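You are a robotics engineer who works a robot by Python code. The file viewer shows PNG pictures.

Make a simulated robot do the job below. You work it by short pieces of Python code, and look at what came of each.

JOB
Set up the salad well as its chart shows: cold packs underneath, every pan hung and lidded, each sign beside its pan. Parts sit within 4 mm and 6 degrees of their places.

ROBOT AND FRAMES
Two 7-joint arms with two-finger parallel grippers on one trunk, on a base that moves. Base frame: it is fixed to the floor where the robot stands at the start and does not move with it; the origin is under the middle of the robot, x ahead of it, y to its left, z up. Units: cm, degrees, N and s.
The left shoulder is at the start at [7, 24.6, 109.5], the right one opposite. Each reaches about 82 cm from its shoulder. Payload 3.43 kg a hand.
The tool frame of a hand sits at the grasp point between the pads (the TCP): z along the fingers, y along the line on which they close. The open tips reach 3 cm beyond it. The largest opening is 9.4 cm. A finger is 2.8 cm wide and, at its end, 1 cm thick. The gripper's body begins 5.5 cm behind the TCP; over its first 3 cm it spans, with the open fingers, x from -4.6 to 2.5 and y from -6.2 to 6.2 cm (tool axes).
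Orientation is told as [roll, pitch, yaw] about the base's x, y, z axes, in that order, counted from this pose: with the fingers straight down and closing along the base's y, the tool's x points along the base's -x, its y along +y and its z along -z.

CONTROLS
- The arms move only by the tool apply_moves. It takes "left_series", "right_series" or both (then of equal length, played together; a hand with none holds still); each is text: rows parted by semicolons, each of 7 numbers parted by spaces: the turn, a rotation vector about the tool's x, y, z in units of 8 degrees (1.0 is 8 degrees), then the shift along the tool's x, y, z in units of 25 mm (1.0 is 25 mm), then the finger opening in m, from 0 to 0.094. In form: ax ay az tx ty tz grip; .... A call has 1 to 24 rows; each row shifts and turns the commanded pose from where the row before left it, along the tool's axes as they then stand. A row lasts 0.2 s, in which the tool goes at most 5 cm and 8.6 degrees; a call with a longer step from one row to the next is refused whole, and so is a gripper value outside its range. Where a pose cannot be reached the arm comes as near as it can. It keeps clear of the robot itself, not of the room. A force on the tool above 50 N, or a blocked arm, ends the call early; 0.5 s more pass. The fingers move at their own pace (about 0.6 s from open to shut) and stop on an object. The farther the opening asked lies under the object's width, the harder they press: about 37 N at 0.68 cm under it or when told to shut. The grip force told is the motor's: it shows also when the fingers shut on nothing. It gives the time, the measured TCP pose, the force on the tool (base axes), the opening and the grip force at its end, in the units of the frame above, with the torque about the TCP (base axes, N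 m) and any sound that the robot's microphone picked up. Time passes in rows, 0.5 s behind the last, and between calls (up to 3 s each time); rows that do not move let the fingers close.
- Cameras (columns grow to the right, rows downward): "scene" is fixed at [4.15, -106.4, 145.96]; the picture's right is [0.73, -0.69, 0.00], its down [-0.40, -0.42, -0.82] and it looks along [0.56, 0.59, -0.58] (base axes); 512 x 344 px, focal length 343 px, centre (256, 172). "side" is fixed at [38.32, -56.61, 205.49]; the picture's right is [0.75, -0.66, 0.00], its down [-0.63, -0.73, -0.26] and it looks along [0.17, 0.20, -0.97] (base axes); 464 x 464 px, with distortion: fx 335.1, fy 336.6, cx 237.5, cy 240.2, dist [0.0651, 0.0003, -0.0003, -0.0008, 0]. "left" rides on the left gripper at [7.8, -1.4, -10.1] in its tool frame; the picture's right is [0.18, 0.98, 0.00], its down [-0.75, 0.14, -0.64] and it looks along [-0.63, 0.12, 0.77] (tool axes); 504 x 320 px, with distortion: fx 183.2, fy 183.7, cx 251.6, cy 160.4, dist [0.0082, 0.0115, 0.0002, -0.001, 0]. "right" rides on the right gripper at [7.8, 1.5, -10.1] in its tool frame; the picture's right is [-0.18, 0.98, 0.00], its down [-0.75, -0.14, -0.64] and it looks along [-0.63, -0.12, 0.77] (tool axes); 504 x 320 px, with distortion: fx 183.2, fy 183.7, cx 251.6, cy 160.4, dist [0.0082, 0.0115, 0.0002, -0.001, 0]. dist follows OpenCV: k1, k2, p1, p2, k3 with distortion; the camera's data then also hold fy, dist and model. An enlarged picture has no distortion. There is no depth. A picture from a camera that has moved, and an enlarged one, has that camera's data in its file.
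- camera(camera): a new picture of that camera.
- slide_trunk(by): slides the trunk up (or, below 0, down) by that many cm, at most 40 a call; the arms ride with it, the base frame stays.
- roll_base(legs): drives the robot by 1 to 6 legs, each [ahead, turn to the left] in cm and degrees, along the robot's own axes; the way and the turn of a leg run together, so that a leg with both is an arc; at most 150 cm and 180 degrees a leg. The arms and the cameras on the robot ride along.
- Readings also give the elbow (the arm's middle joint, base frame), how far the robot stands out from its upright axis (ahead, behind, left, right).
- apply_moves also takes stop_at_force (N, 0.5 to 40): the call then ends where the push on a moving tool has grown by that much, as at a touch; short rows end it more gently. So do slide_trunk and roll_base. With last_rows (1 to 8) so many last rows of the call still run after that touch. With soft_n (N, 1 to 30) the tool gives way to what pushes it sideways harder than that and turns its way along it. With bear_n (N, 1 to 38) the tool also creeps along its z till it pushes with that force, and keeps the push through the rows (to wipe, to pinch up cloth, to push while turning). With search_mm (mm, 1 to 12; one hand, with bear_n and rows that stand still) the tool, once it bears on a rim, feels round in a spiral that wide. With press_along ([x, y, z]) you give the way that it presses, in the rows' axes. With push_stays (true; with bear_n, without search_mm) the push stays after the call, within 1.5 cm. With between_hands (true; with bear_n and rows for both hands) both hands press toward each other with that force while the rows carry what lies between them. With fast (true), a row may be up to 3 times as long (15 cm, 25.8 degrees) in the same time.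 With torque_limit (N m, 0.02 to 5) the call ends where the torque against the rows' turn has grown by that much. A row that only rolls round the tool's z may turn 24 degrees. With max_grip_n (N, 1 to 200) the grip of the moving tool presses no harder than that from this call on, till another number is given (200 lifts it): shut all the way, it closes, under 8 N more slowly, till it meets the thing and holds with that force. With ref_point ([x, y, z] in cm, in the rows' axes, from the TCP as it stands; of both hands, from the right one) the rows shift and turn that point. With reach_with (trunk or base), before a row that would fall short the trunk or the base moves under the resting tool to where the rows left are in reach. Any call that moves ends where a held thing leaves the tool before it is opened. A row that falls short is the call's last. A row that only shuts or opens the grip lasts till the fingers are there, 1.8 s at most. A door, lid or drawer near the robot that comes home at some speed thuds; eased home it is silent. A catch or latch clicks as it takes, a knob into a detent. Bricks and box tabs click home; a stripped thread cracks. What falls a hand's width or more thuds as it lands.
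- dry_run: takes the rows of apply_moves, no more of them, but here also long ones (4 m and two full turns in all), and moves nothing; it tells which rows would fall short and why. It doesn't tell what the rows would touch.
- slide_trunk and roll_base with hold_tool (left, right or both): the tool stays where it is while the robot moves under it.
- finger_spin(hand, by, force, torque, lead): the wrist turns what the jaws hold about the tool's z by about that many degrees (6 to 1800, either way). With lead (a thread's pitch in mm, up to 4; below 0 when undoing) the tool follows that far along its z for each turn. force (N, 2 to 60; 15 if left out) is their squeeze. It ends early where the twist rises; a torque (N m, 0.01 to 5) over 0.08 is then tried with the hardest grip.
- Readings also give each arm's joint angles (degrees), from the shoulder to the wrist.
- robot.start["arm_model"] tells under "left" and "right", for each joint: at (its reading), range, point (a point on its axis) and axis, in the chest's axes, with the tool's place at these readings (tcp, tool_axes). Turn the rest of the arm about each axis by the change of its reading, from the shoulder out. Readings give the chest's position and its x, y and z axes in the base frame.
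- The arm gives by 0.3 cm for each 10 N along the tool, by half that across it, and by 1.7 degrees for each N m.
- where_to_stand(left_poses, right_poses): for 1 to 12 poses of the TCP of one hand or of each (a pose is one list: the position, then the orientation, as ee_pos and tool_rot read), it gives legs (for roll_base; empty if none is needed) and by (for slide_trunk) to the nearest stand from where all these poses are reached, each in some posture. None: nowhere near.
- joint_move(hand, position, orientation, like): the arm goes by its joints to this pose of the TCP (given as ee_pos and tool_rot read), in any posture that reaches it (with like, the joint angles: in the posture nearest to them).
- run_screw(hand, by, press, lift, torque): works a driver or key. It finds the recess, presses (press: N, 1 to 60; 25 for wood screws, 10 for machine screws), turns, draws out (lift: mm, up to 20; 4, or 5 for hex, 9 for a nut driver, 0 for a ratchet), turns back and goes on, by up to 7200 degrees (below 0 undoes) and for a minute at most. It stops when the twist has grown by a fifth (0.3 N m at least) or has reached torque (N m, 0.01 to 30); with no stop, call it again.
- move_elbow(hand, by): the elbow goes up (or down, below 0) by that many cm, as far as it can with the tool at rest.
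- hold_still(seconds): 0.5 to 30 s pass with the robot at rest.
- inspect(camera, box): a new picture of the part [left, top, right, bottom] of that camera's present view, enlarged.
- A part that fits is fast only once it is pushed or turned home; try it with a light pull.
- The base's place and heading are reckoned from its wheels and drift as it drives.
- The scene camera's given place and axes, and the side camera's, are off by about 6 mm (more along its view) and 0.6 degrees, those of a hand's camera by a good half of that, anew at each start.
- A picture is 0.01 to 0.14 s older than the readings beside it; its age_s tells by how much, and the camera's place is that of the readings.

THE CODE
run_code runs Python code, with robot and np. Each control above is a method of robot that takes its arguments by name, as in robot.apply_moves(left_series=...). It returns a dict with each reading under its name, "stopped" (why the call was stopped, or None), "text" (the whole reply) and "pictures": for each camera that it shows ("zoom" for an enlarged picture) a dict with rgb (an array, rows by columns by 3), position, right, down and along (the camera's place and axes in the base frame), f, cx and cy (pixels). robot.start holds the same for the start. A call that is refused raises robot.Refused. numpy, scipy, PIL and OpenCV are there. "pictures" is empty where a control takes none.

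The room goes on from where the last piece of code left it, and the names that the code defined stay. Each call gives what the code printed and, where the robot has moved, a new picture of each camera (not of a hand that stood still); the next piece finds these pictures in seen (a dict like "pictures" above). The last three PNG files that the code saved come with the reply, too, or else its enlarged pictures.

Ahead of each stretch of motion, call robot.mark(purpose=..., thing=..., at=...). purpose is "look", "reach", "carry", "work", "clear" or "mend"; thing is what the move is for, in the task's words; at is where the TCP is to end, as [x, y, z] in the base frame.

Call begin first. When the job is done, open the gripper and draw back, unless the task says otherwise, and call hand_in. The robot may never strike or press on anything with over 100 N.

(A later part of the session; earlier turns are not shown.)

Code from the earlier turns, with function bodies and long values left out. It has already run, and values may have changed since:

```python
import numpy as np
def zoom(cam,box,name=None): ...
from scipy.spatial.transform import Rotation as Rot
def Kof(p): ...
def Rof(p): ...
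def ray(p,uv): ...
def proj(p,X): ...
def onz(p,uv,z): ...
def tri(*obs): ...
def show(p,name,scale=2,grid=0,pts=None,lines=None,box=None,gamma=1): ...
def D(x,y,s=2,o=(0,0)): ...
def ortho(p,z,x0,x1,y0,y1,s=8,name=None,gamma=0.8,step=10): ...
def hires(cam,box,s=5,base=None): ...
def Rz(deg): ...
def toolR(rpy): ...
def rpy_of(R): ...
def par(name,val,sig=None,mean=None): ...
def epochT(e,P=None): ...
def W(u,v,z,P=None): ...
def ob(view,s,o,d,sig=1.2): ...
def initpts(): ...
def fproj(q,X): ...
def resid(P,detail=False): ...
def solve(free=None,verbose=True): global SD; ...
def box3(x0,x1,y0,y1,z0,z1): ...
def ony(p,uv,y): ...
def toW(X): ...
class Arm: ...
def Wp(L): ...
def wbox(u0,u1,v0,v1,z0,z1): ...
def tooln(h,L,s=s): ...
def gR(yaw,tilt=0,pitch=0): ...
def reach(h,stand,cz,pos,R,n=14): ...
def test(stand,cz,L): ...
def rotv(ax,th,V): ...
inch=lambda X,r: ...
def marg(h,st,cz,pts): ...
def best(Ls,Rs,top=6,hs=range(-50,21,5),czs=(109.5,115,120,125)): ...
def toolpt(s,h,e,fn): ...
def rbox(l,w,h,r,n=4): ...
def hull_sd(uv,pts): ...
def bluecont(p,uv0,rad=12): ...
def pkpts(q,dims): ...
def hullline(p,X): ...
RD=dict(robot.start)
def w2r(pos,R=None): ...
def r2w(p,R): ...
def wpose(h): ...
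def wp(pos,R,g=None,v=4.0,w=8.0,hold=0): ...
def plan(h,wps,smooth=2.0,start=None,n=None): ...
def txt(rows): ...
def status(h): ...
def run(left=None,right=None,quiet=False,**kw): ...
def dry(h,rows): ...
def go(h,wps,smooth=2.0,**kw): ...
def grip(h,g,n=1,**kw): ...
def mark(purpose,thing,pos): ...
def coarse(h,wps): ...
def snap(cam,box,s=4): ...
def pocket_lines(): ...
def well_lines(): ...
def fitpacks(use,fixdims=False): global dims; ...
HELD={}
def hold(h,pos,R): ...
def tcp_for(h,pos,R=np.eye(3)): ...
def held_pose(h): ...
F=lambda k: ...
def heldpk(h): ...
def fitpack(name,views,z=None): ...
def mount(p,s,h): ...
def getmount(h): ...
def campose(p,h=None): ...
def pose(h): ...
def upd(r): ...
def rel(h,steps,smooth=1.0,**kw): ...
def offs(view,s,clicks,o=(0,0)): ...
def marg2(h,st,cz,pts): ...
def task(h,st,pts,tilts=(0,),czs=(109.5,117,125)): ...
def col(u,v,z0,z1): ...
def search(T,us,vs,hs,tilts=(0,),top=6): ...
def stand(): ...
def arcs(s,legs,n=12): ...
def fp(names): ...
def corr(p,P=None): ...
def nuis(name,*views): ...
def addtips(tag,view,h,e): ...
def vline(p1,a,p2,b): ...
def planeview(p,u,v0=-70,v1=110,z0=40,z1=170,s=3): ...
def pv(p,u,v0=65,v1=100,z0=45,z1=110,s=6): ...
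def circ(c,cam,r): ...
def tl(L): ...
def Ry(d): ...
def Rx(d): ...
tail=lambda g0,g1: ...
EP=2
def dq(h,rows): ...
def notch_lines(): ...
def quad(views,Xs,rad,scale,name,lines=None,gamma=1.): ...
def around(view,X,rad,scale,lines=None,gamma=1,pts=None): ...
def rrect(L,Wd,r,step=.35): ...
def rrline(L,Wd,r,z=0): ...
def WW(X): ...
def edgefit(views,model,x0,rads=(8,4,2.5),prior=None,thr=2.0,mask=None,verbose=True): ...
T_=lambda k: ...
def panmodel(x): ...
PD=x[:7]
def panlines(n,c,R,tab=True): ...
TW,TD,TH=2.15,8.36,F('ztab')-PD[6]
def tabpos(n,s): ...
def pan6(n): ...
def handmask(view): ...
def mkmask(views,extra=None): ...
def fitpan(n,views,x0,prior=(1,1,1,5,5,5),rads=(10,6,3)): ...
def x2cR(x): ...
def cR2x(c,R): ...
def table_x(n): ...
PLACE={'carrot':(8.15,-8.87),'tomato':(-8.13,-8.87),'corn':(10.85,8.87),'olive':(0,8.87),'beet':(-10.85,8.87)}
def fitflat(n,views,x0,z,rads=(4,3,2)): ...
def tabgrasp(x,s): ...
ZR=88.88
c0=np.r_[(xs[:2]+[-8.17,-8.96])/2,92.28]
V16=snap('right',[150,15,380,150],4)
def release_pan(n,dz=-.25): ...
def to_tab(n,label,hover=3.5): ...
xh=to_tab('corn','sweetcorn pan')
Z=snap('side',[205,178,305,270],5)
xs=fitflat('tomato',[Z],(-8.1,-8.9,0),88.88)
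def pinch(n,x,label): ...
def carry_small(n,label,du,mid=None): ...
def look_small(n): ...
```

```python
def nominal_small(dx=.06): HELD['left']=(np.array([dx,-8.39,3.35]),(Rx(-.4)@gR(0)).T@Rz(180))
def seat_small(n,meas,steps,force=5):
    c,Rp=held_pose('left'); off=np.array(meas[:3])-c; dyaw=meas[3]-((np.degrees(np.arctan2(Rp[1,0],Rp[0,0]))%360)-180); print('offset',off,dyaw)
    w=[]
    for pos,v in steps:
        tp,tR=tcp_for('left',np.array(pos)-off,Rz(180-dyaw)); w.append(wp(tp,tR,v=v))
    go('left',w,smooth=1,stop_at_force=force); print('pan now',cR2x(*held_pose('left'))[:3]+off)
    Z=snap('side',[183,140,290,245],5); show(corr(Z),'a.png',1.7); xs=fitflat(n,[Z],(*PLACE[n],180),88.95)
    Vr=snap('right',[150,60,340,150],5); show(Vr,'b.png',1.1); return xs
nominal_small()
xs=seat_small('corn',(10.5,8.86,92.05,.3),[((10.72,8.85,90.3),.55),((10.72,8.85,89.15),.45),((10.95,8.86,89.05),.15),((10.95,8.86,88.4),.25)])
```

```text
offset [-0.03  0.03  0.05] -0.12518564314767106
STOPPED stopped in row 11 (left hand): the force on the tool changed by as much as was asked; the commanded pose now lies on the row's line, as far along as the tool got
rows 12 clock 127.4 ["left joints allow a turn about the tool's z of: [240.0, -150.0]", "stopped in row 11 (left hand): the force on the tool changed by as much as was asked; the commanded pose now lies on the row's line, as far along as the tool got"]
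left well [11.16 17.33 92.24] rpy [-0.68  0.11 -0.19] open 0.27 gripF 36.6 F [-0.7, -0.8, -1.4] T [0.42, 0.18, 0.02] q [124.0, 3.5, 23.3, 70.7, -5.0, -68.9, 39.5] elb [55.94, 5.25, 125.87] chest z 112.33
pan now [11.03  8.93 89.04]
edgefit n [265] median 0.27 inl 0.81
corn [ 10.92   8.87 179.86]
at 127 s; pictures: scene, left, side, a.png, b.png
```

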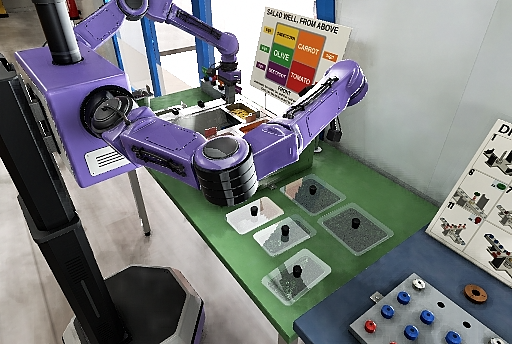

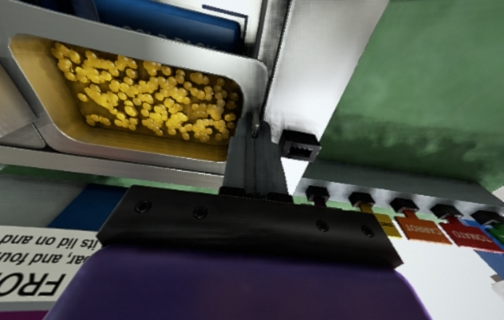

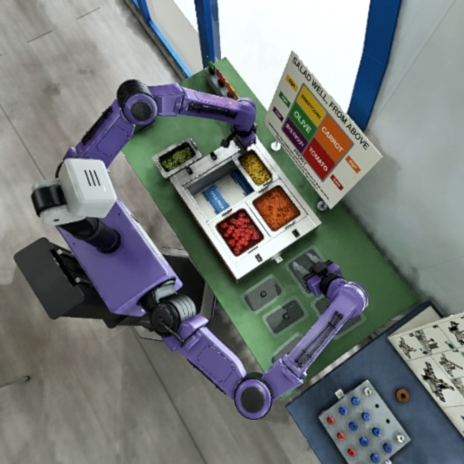

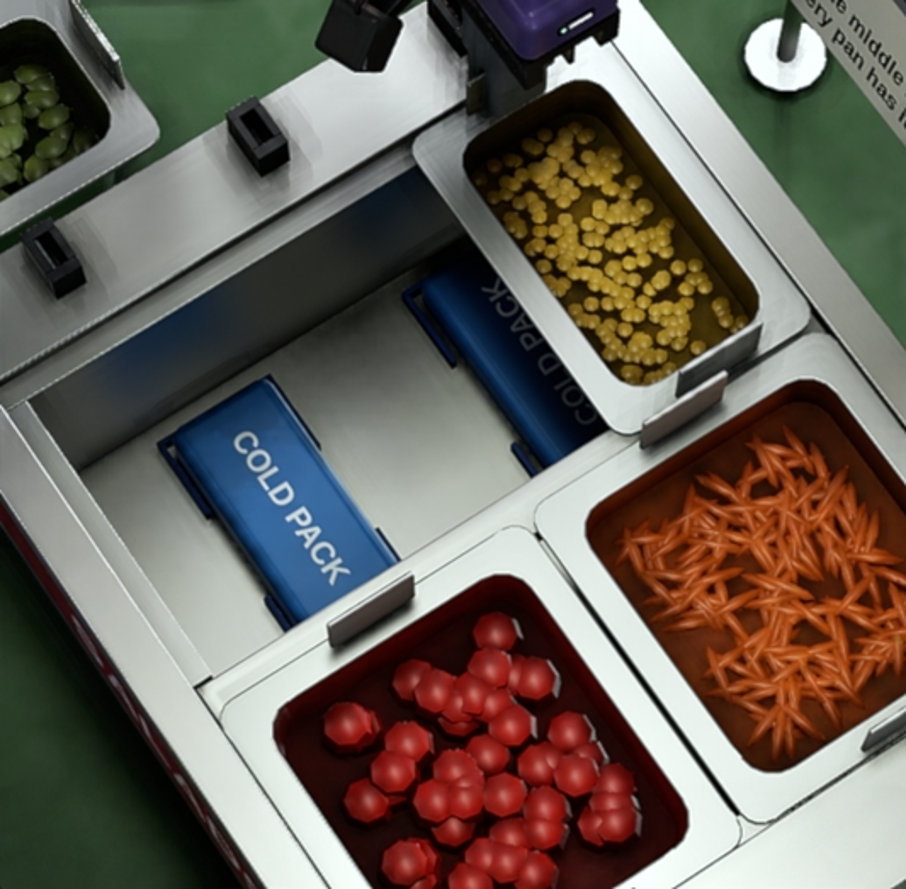

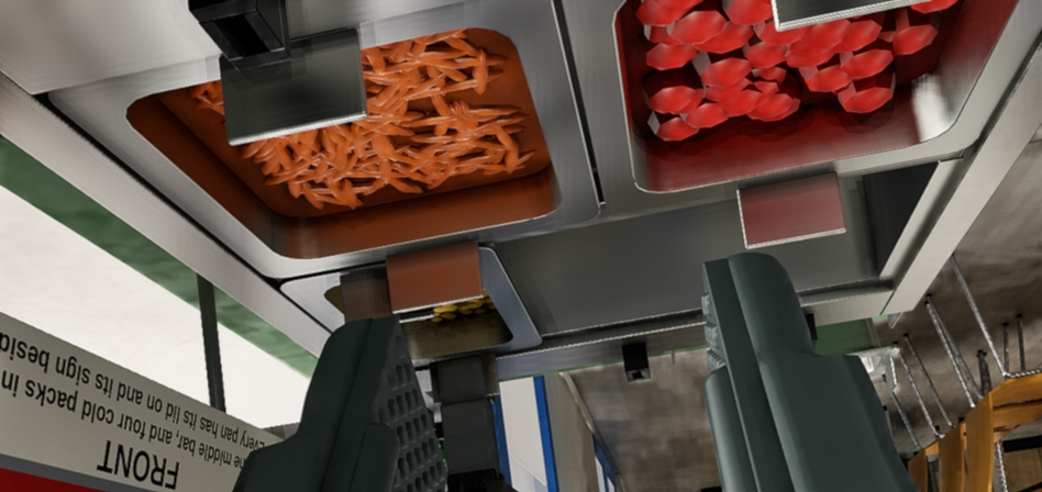

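```python
r=release_pan('sweetcorn')
xh=to_tab('beet','beetroot pan')
Z=snap('side',[183,140,290,245],5); show(corr(Z),'a.png',1.5); xs=fitflat('corn',[Z],(*PLACE['corn'],180),88.88)
Vr=snap('right',[150,60,340,150],5); show(Vr,'b.png',1.0)
```

```text
rows 2 clock 128.0 ["left joints allow a turn about the tool's z of: [240.0, -150.0]"]
left well [11.15 17.24 92.13] rpy [-0.59  0.12 -0.07] open 1.97 gripF 0.2 F [-1.1, -0.3, 3.3] T [0.06, -0.03, 0.02] q [123.7, 3.2, 23.3, 70.2, -5.0, -69.0, 39.6] elb [56.06, 5.19, 126.23] chest z 112.32
17 OK [-7.32 58.01 87.95]
rows 17 clock 132.1 ["left joints allow a turn about the tool's z of: [110.0, -310.0]"]
left well [-7.4  58.02 91.21] rpy [  0.14  -0.33 -87.66] open 2.15 gripF 0.0 F [-0.1, 0.2, 0.1] T [0.0, -0.03, 0.0] q [165.3, 77.8, 1.0, 90.4, -51.0, -90.8, -63.4] elb [36.94, 34.6, 117.53] chest z 112.36
edgefit n [236] median 0.55 inl 0.69
beet [-15.65  57.57  84.46  -0.     0.    92.62]
edgefit n [278] median 0.24 inl 0.78
corn [ 10.91   8.9  179.76]
at 132 s; pictures: scene, left, side, c.png, a.png, b.png
```

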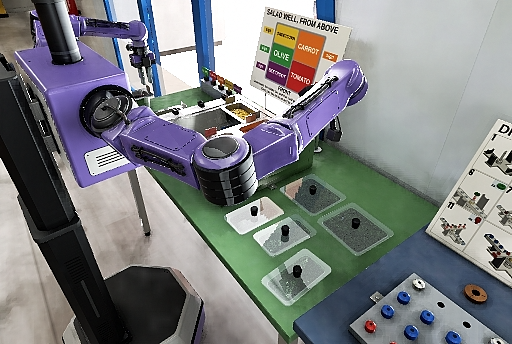

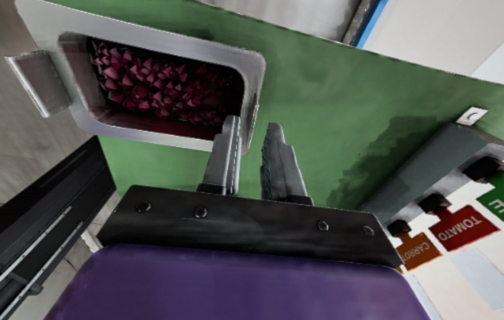

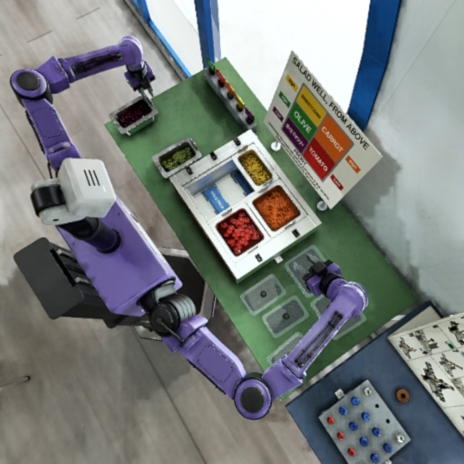

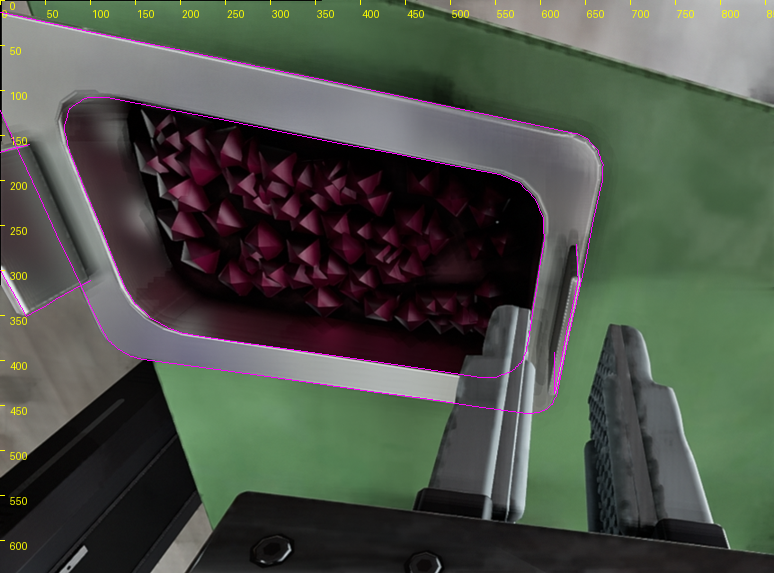

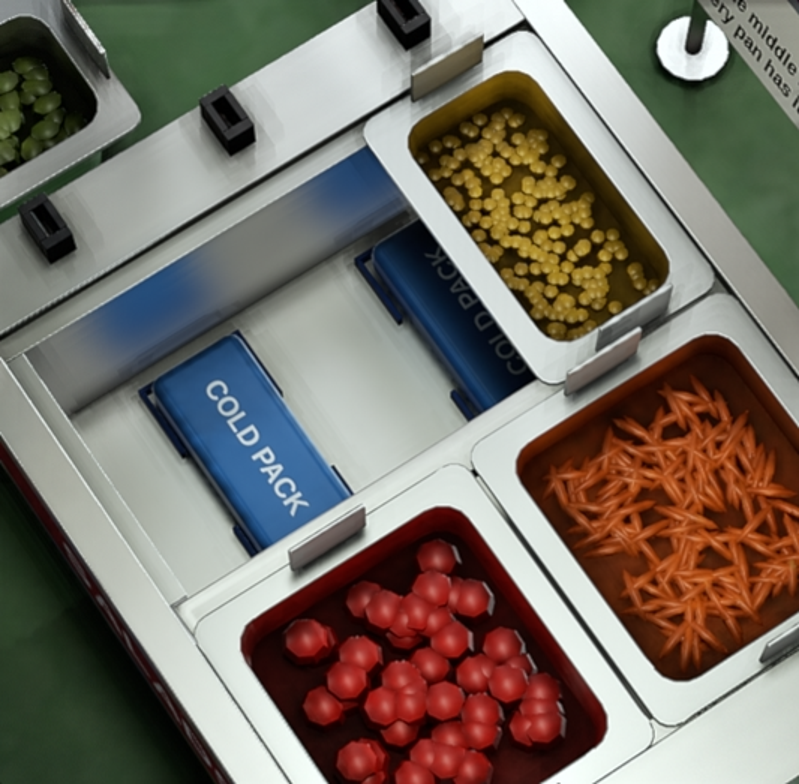

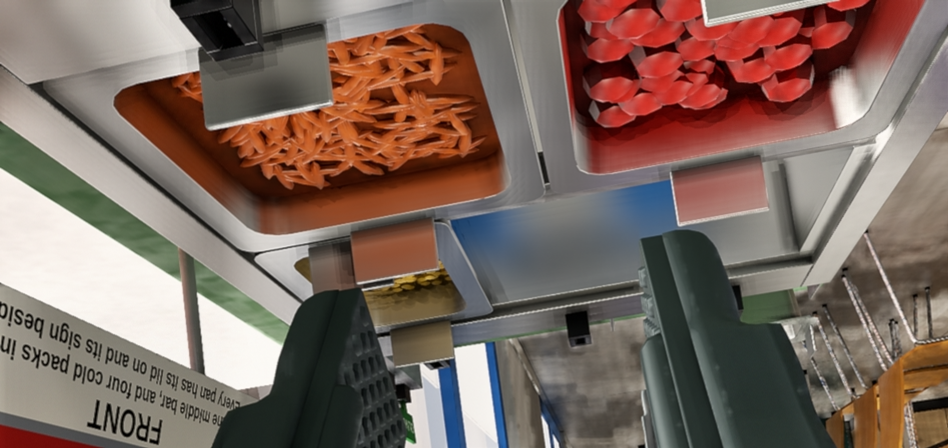

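```python
def tabgrasp(x,s):
    c,R=x2cR(x); return c+R@np.array([0,s*TD,0])+[0,0,3.45]
def pinch(n,x,label):
    x=np.array(x); x[2]=(x[2]+PD[6])/2; gt=tabgrasp(x,-1); Rg=gR(x[5]-180)
    rl,_=plan('left',[wp(gt,Rg,v=1.4)],smooth=1.5)
    run(left=np.vstack([rl]+tail(.022,0.0)))
    if RD['left_opening']>.36: print('BAD GRIP'); return False
    V=snap('left',[20,0,300,215],3); x=fitpan(n,[V],x,rads=(12,6,3)); hold('left',*x2cR(x))
    t=HELD['left'][0]; HELD['left']=(np.array([t[0],-8.39,t[2]+.05]),(Rx(-.4)@gR(0)).T@Rz(180)); return True
def look_small(n):
    x=cR2x(*held_pose('left')); print('by hand',x)
    Z=snap('side',[183,140,290,245],5)
    xs=fitflat(n,[Z],(x[0],x[1],x[5]),x[2],rads=(7,4,2))
    show(corr(Z),'a.png',1.7,lines=panlines(n,np.r_[xs[:2],x[2]],Rz(xs[2])))
    V=snap('left',[0,0,420,215],2.5); show(corr(V),'c.png',1,50,lines=panlines(n,*x2cR(x))+well_lines()); return x,xs
if pinch('beet',xh,'beetroot pan'): res=carry_small('beet','beetroot pan',.2,mid=(-6,48,102.8))
```

```text
rows 7 clock 134.1 ["left joints allow a turn about the tool's z of: [110.0, -310.0]"]
left well [-7.16 58.06 87.86] rpy [ -0.09  -0.11 -87.43] open 0.26 gripF 36.9 F [-0.2, 0.1, 0.6] T [-0.1, 0.04, -0.15] q [156.3, 77.2, 4.6, 89.6, -53.2, -84.1, -65.6] elb [37.86, 34.27, 117.17] chest z 112.36
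edgefit n [202] median 0.46 inl 0.82
beet [-15.53  57.74  84.44  -0.28   0.59  92.58]
in hand [ 0.07 -8.37  3.43] [179.63  -0.48  -0.01]
21 OK [-10.58  17.28  92.3 ] [-0.7  0.   0. ]
clearance 1.2
rows 21 clock 139.7 ["left joints allow a turn about the tool's z of: [310.0, -160.0]"]
left well [-10.36  17.24  95.58] rpy [ 0.01 -0.14 -0.11] open 0.29 gripF 37.2 F [0.1, -0.4, -5.1] T [0.39, -0.02, 0.0] q [137.1, 41.1, 46.3, 127.3, -44.9, -75.9, 85.2] elb [48.9, 22.58, 127.91] chest z 112.31
by hand [-10.44   8.85  92.1   -0.41   0.14 179.89]
edgefit n [274] median 0.26 inl 0.88
beet [-10.52   8.87 179.83]
at 140 s; pictures: scene, left, side, a.png, c.png
```

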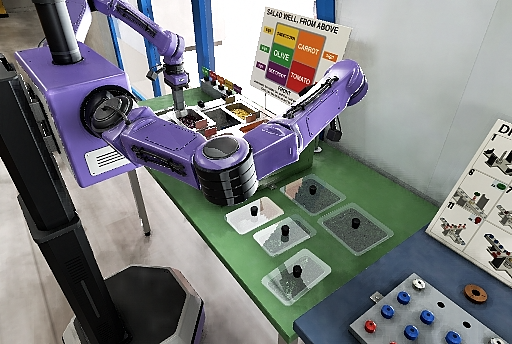

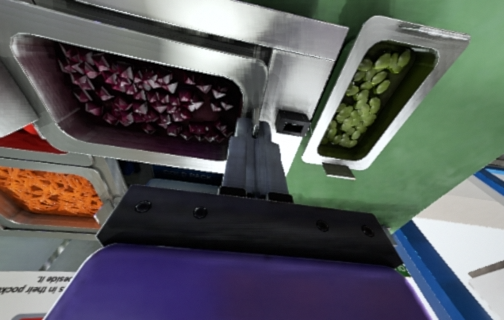

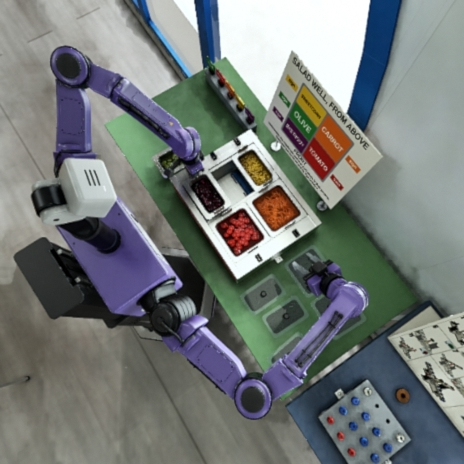

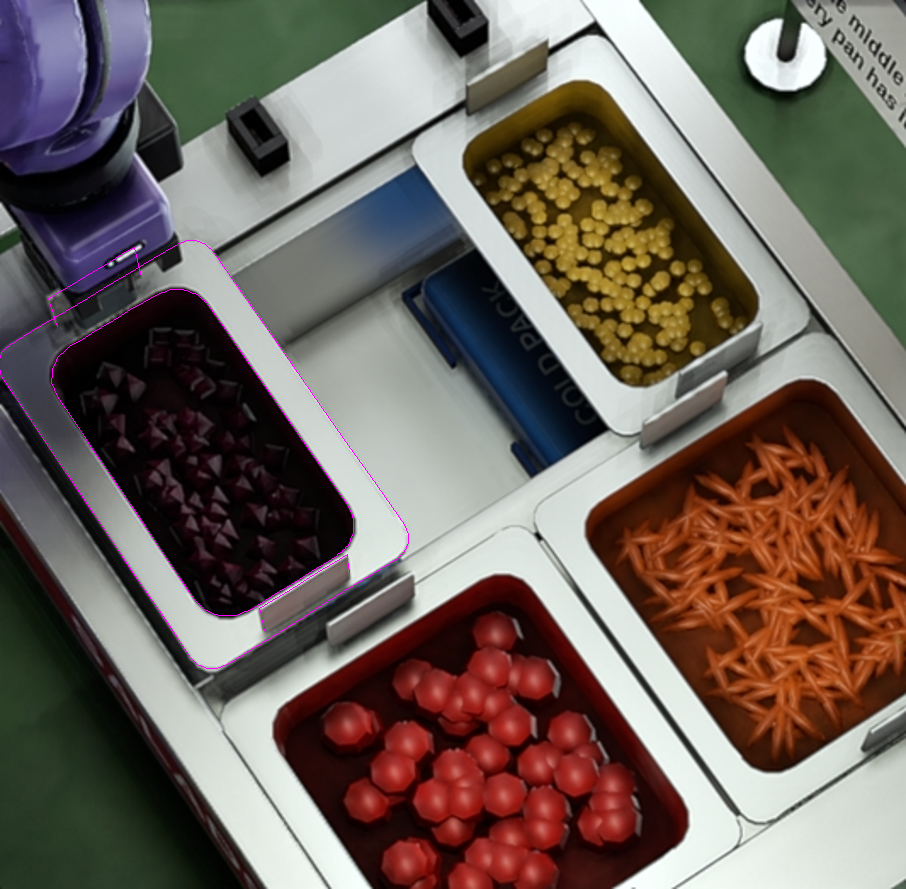

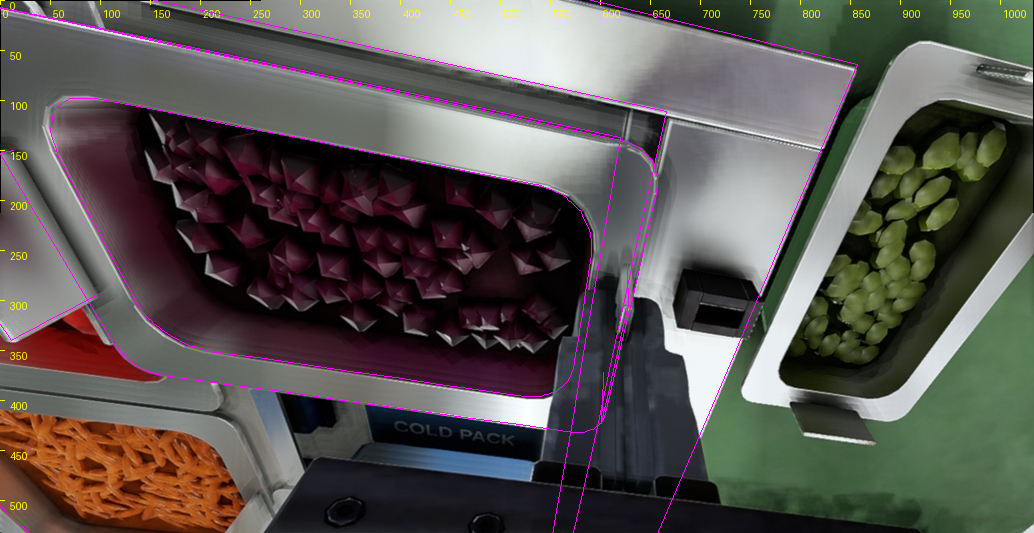

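```python
Ks1=snap('left',[255,100,339,150],6)
xs=seat_small('beet',(-10.5,8.87,92.1,-.14),[((-10.7,8.83,90.3),.55),((-10.7,8.83,89.12),.45),((-10.97,8.84,89.02),.15),((-10.97,8.84,88.4),.25)])
```

```text
offset [-0.06  0.02  0.  ] -0.03149426242303777
STOPPED stopped in row 11 (left hand): the force on the tool changed by as much as was asked; the commanded pose now lies on the row's line, as far along as the tool got
rows 12 clock 142.4 ["left joints allow a turn about the tool's z of: [280.0, -170.0]", "stopped in row 11 (left hand): the force on the tool changed by as much as was asked; the commanded pose now lies on the row's line, as far along as the tool got"]
left well [-10.84  17.23  92.3 ] rpy [-0.92 -0.03  0.45] open 0.29 gripF 36.9 F [2.5, -0.4, -5.0] T [0.37, -0.21, 0.01] q [132.8, 41.0, 44.6, 128.4, -51.9, -71.0, 86.6] elb [49.95, 22.88, 126.74] chest z 112.54
pan now [-10.9    8.8   88.96]
edgefit n [273] median 0.23 inl 0.93
beet [-10.88   8.82 180.4 ]
at 142 s; pictures: scene, left, side, a.png, b.png
```

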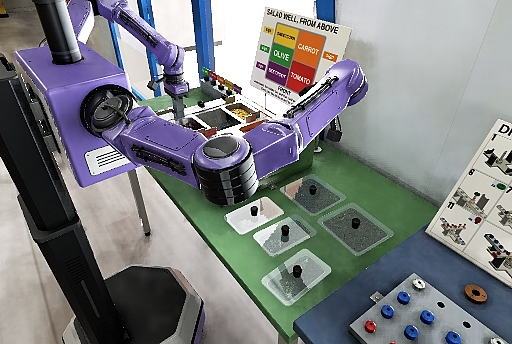

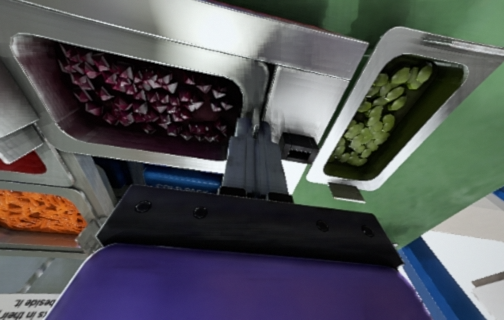

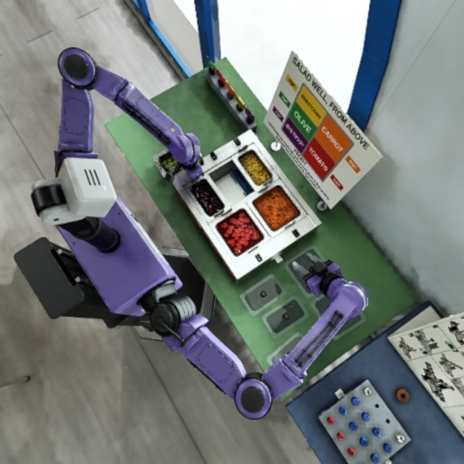

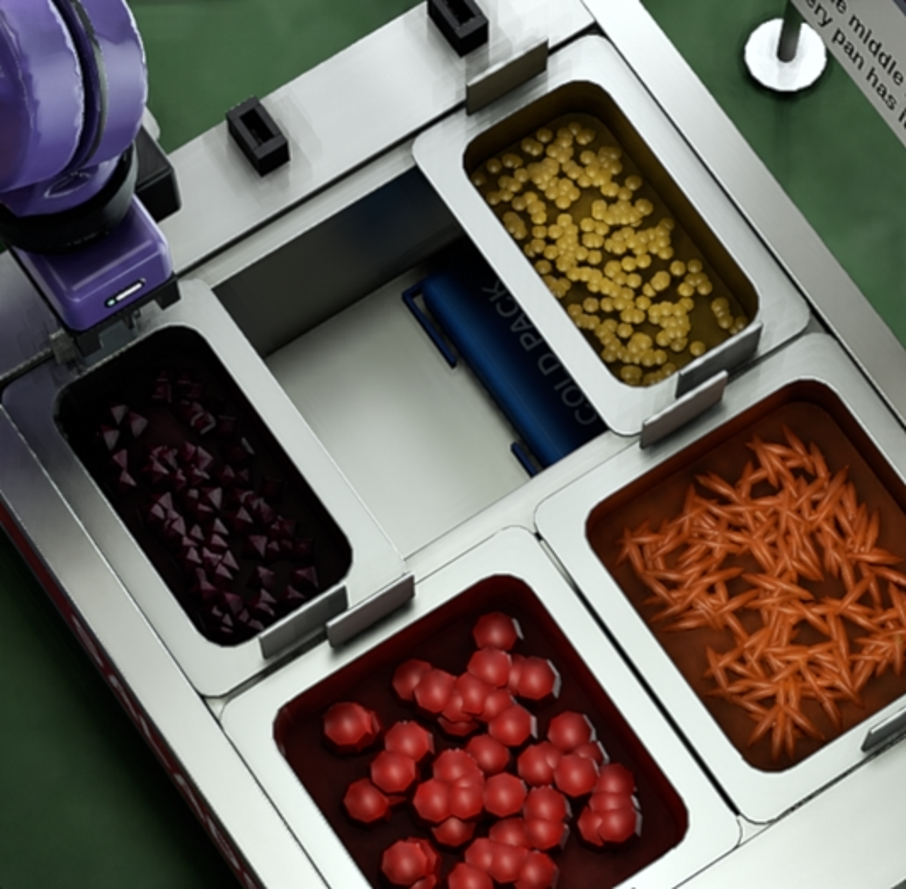

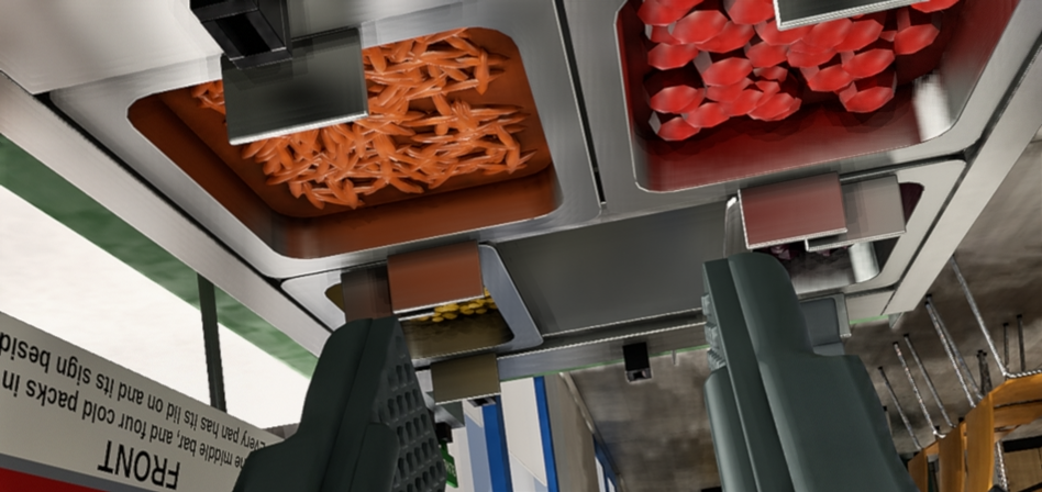

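```python
p,R=wpose('left'); mark('clear','beetroot pan',p+[0,0,5]); R2=Rz(-.45)@Rx(.3)@R
r=go('left',[wp(p+[0,0,-.17],R2,v=.17,hold=1),wp(p+[0,0,-.17],R2,g=.02)],smooth=.01)
xh=to_tab('olive','olive pan')
Z=snap('side',[183,140,290,245],5); show(corr(Z),'a.png',1.5); xb=fitflat('beet',[Z],(*PLACE['beet'],180),88.88); xc_=fitflat('corn',[Z],(*PLACE['corn'],180),88.88)
```

```text
rows 3 clock 143.6 ["left joints allow a turn about the tool's z of: [280.0, -170.0]"]
left well [-11.07  17.03  92.27] rpy [-0.76 -0.03 -0.21] open 1.99 gripF 0.1 F [-1.2, 0.1, 0.5] T [0.0, -0.02, -0.01] q [132.7, 40.8, 44.5, 128.7, -52.2, -70.8, 86.3] elb [50.18, 22.57, 126.68] chest z 112.41
17 OK [-2.64 31.55 88.05]
rows 17 clock 147.4 ["left joints allow a turn about the tool's z of: [150.0, -280.0]"]
left well [-2.59 31.59 91.63] rpy [ -0.45  -0.14 -89.94] open 2.19 gripF 0.0 F [-0.5, -0.2, 0.7] T [-0.04, 0.03, 0.01] q [117.0, 61.8, 55.9, 110.0, -53.9, -92.0, -22.4] elb [47.0, 29.67, 117.67] chest z 112.17
edgefit n [239] median 0.42 inl 0.7
olive [-10.99  31.49  84.56  -0.     0.    90.12]
edgefit n [273] median 0.27 inl 0.82
beet [-10.92   8.79 180.12]
edgefit n [278] median 0.24 inl 0.77
corn [ 10.91   8.89 179.76]
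at 147 s; pictures: scene, left, side, c.png, a.png
```

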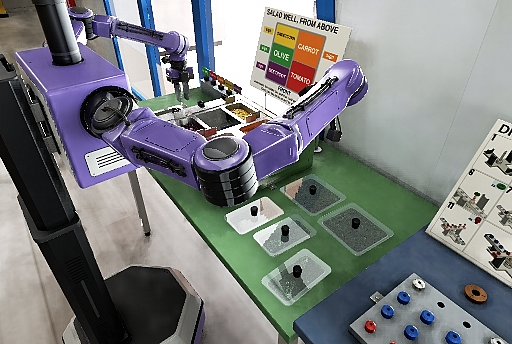

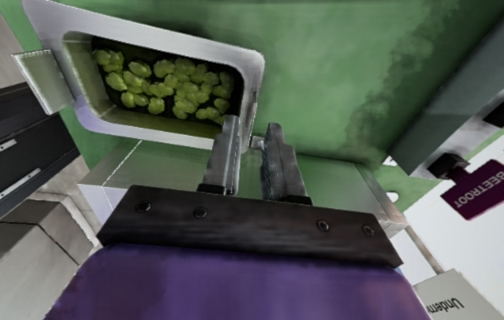

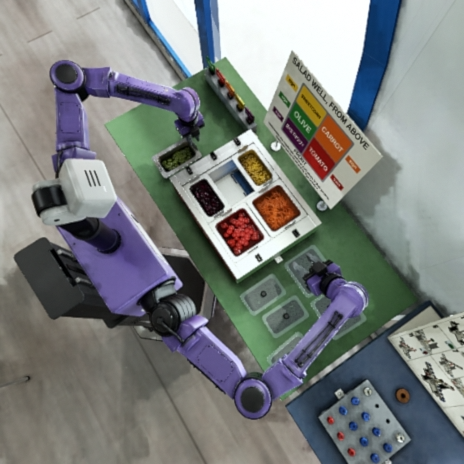

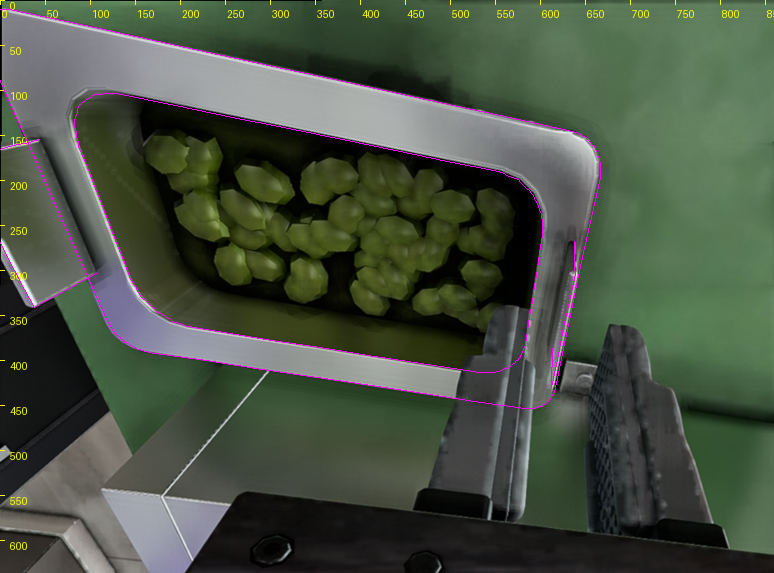

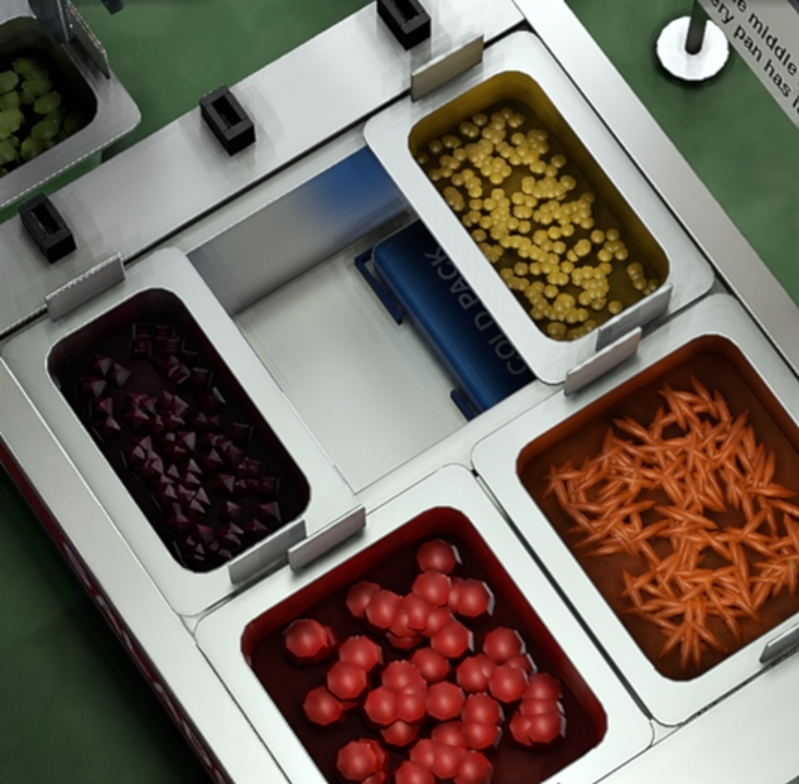

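```python
if pinch('olive',xh,'olive pan'): res=carry_small('olive','olive pan',0,mid=(-2.2,31,103.2))
```

```text
rows 8 clock 149.7 ["left joints allow a turn about the tool's z of: [150.0, -280.0]"]
left well [-2.82 31.43 88.03] rpy [  0.11   0.03 -89.88] open 0.22 gripF 36.6 F [0.5, 1.3, 0.8] T [0.06, 0.06, 0.0] q [113.4, 61.3, 54.1, 110.2, -59.9, -85.8, -23.4] elb [47.56, 29.46, 116.93] chest z 112.17
edgefit n [201] median 0.4 inl 0.72
olive [-11.2   31.48  84.55   0.1    0.92  89.76]
in hand [ 0.06 -8.38  3.46] [-179.79   -0.96    0.36]
21 OK [ 0.06 17.28 92.33] [-0.7  0.   0. ]
clearance 0.7
rows 21 clock 154.6 ["left joints allow a turn about the tool's z of: [290.0, -160.0]"]
left well [ 0.19 17.39 95.58] rpy [ 0.08 -0.16 -0.24] open 0.29 gripF 37.5 F [0.0, 0.7, -5.0] T [0.37, -0.05, 0.02] q [129.5, 30.1, 45.8, 103.2, -37.6, -76.5, 70.7] elb [52.78, 17.7, 127.52] chest z 112.57
by hand [  0.11   9.01  92.06  -0.48   0.16 179.76]
edgefit n [278] median 0.49 inl 0.64
olive [ -0.03   9.   179.51]
at 155 s; pictures: scene, left, side, a.png, c.png
```

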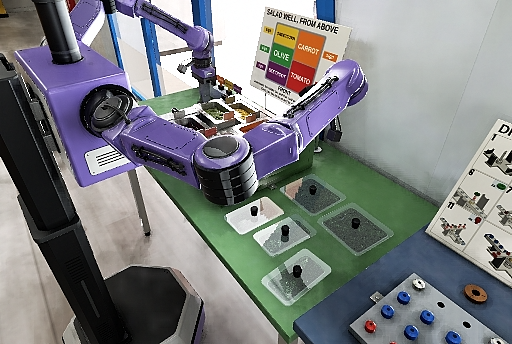

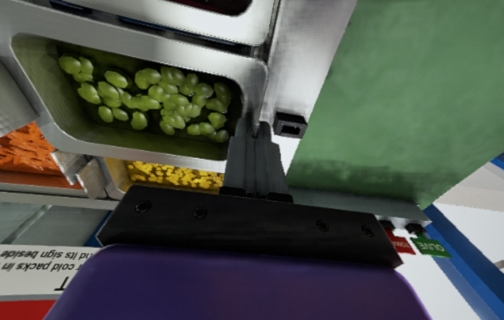

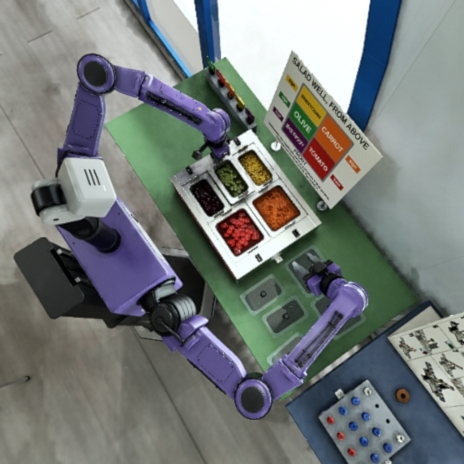

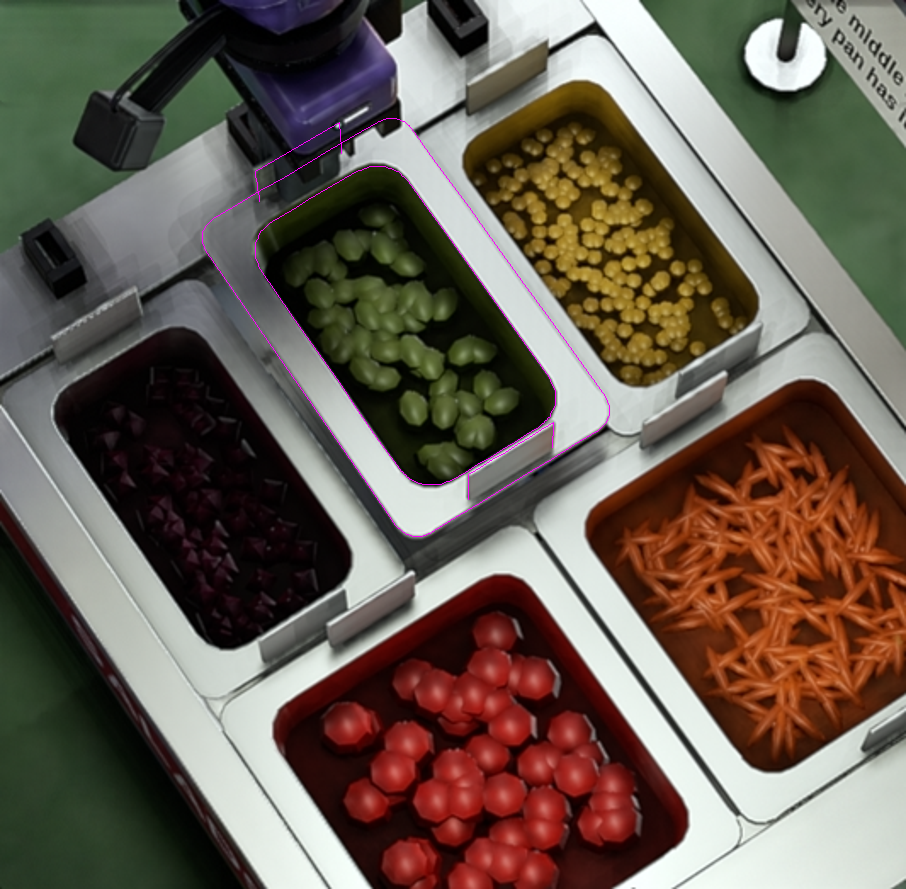

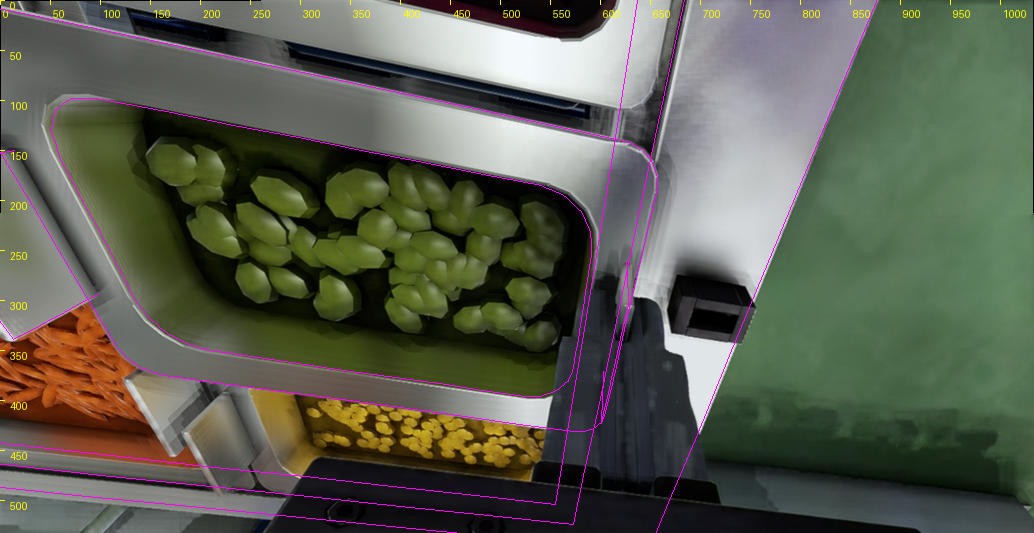

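```python
Ks2=snap('left',[255,100,339,150],6)
xs=seat_small('olive',(0.0,9.0,92.08,-.38),[((-.02,8.8,90.3),.55),((-.02,8.8,88.4),.3)])
```

```text
offset [-0.11 -0.01  0.02] -0.1431578468539999
STOPPED stopped in row 11 (left hand): the force on the tool changed by as much as was asked; the commanded pose now lies on the row's line, as far along as the tool got
rows 11 clock 157.4 ["left joints allow a turn about the tool's z of: [290.0, -160.0]", "stopped in row 11 (left hand): the force on the tool changed by as much as was asked; the commanded pose now lies on the row's line, as far along as the tool got"]
left well [ 0.2  17.18 92.31] rpy [-1.08 -0.14  0.27] open 0.29 gripF 36.9 F [0.3, -0.4, -4.4] T [0.41, -0.03, 0.04] q [125.9, 29.7, 44.4, 103.2, -41.6, -71.1, 69.9] elb [53.78, 17.52, 126.56] chest z 112.56
pan now [ 0.08  8.71 88.98]
edgefit n [269] median 0.22 inl 0.9
olive [  0.06   8.82 180.32]
at 157 s; pictures: scene, left, side, a.png, b.png
```

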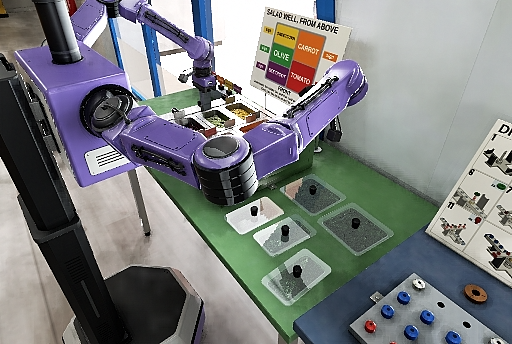

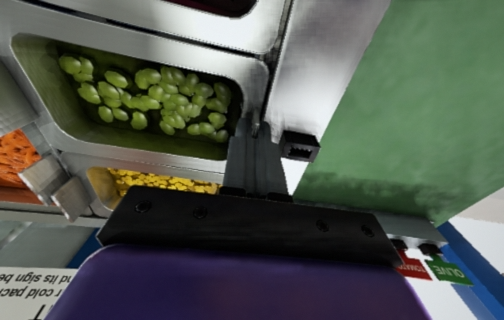

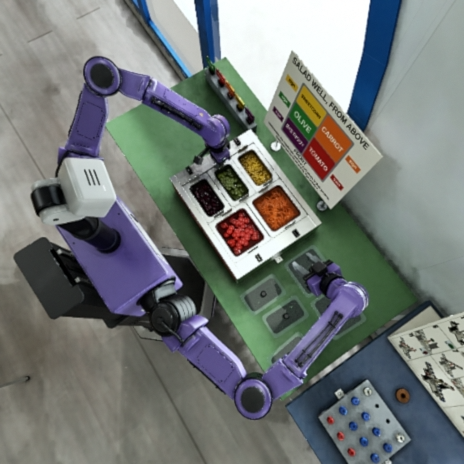

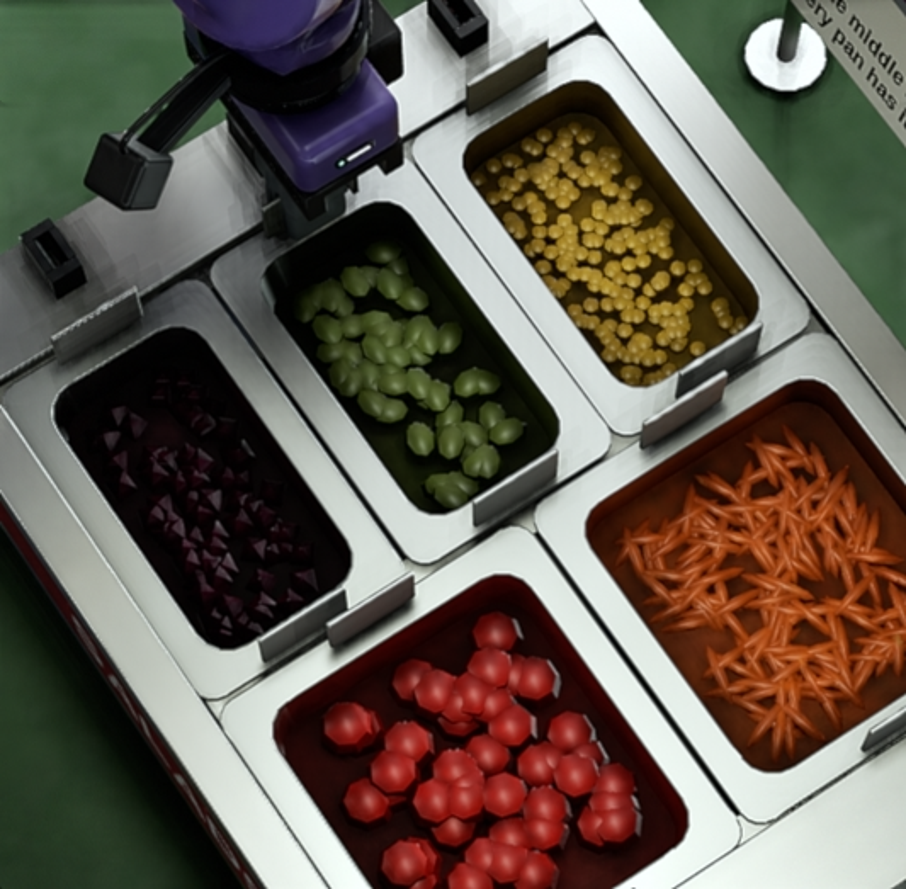

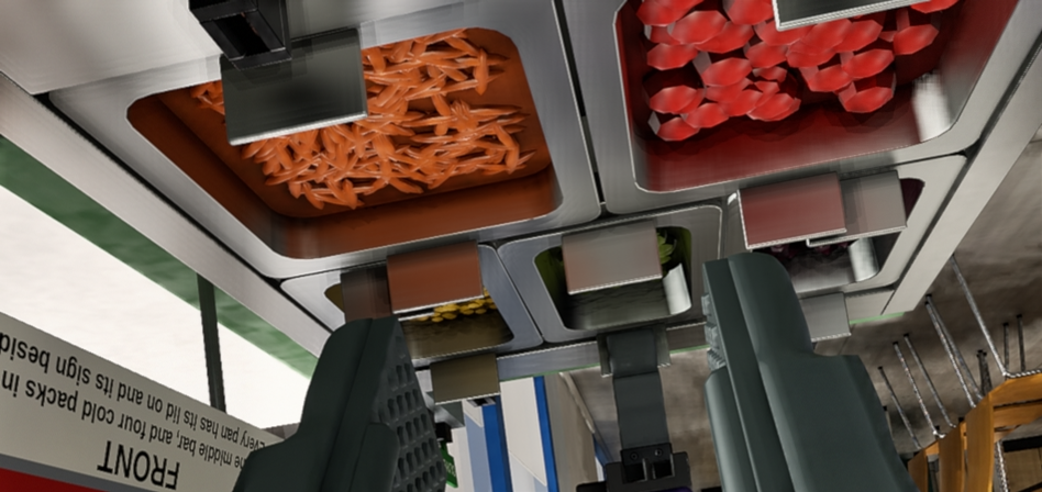

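```python
p,R=wpose('left'); R2=Rz(-.35)@Rx(.6)@R
RparkL=Rx(-40)@gR(-90); parkL=np.array([2,34,107.])
mark('clear','olive pan',parkL)
r=go('left',[wp(p+[-.04,0,-.15],R2,v=.16,hold=1),wp(p+[-.04,0,-.15],R2,g=.02)],smooth=.01)
p,R=wpose('left')
rl,_=plan('left',[wp((p[0],p[1],98),R,v=3),wp(parkL,RparkL,w=8.4,g=.03)]); t_=dq('left',rl[:24]); print(len(rl),t_)
if t_=='OK': r=run(left=rl)
Z=snap('side',[183,140,305,270],5); show(corr(Z),'a.png',1.5)
FIN={n:fitflat(n,[Z],(*PLACE[n],0),88.88) for n in PLACE}
Vr=snap('right',[150,60,340,150],5); show(Vr,'b.png',1.0)
Vl=snap('left',[130,20,370,130],4); show(Vl,'c.png',1.0)
```

```text
rows 2 clock 158.2 ["left joints allow a turn about the tool's z of: [290.0, -160.0]"]
left well [ 0.17 17.14 92.14] rpy [-0.28 -0.03  0.31] open 1.96 gripF 0.1 F [-0.3, 0.3, 0.4] T [0.01, 0.01, -0.02] q [126.0, 28.9, 44.2, 103.2, -41.7, -71.2, 70.4] elb [53.93, 17.02, 126.4] chest z 112.57
16 OK
rows 16 clock 161.9 ["left joints allow a turn about the tool's z of: [140.0, -260.0]"]
left well [  2.02  34.07 106.96] rpy [ -0.07 -40.32 -90.31] open 2.99 gripF 0.0 F [-0.3, 0.4, -0.9] T [0.02, -0.04, 0.0] q [119.6, 65.6, 65.8, 84.4, -7.7, -102.3, -45.3] elb [45.35, 30.93, 118.42] chest z 112.34
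edgefit n [275] median 0.44 inl 0.7
carrot [ 8.25 -8.98 -0.03]
edgefit n [284] median 0.36 inl 0.82
tomato [-8.17 -9.09  0.1 ]
edgefit n [280] median 0.31 inl 0.75
corn [10.94  8.89 -0.18]
edgefit n [281] median 0.29 inl 0.87
olive [0.06 8.7  0.29]
edgefit n [272] median 0.25 inl 0.85
beet [-10.92   8.78   0.09]
at 162 s; pictures: scene, left, side, a.png, b.png, c.png
```

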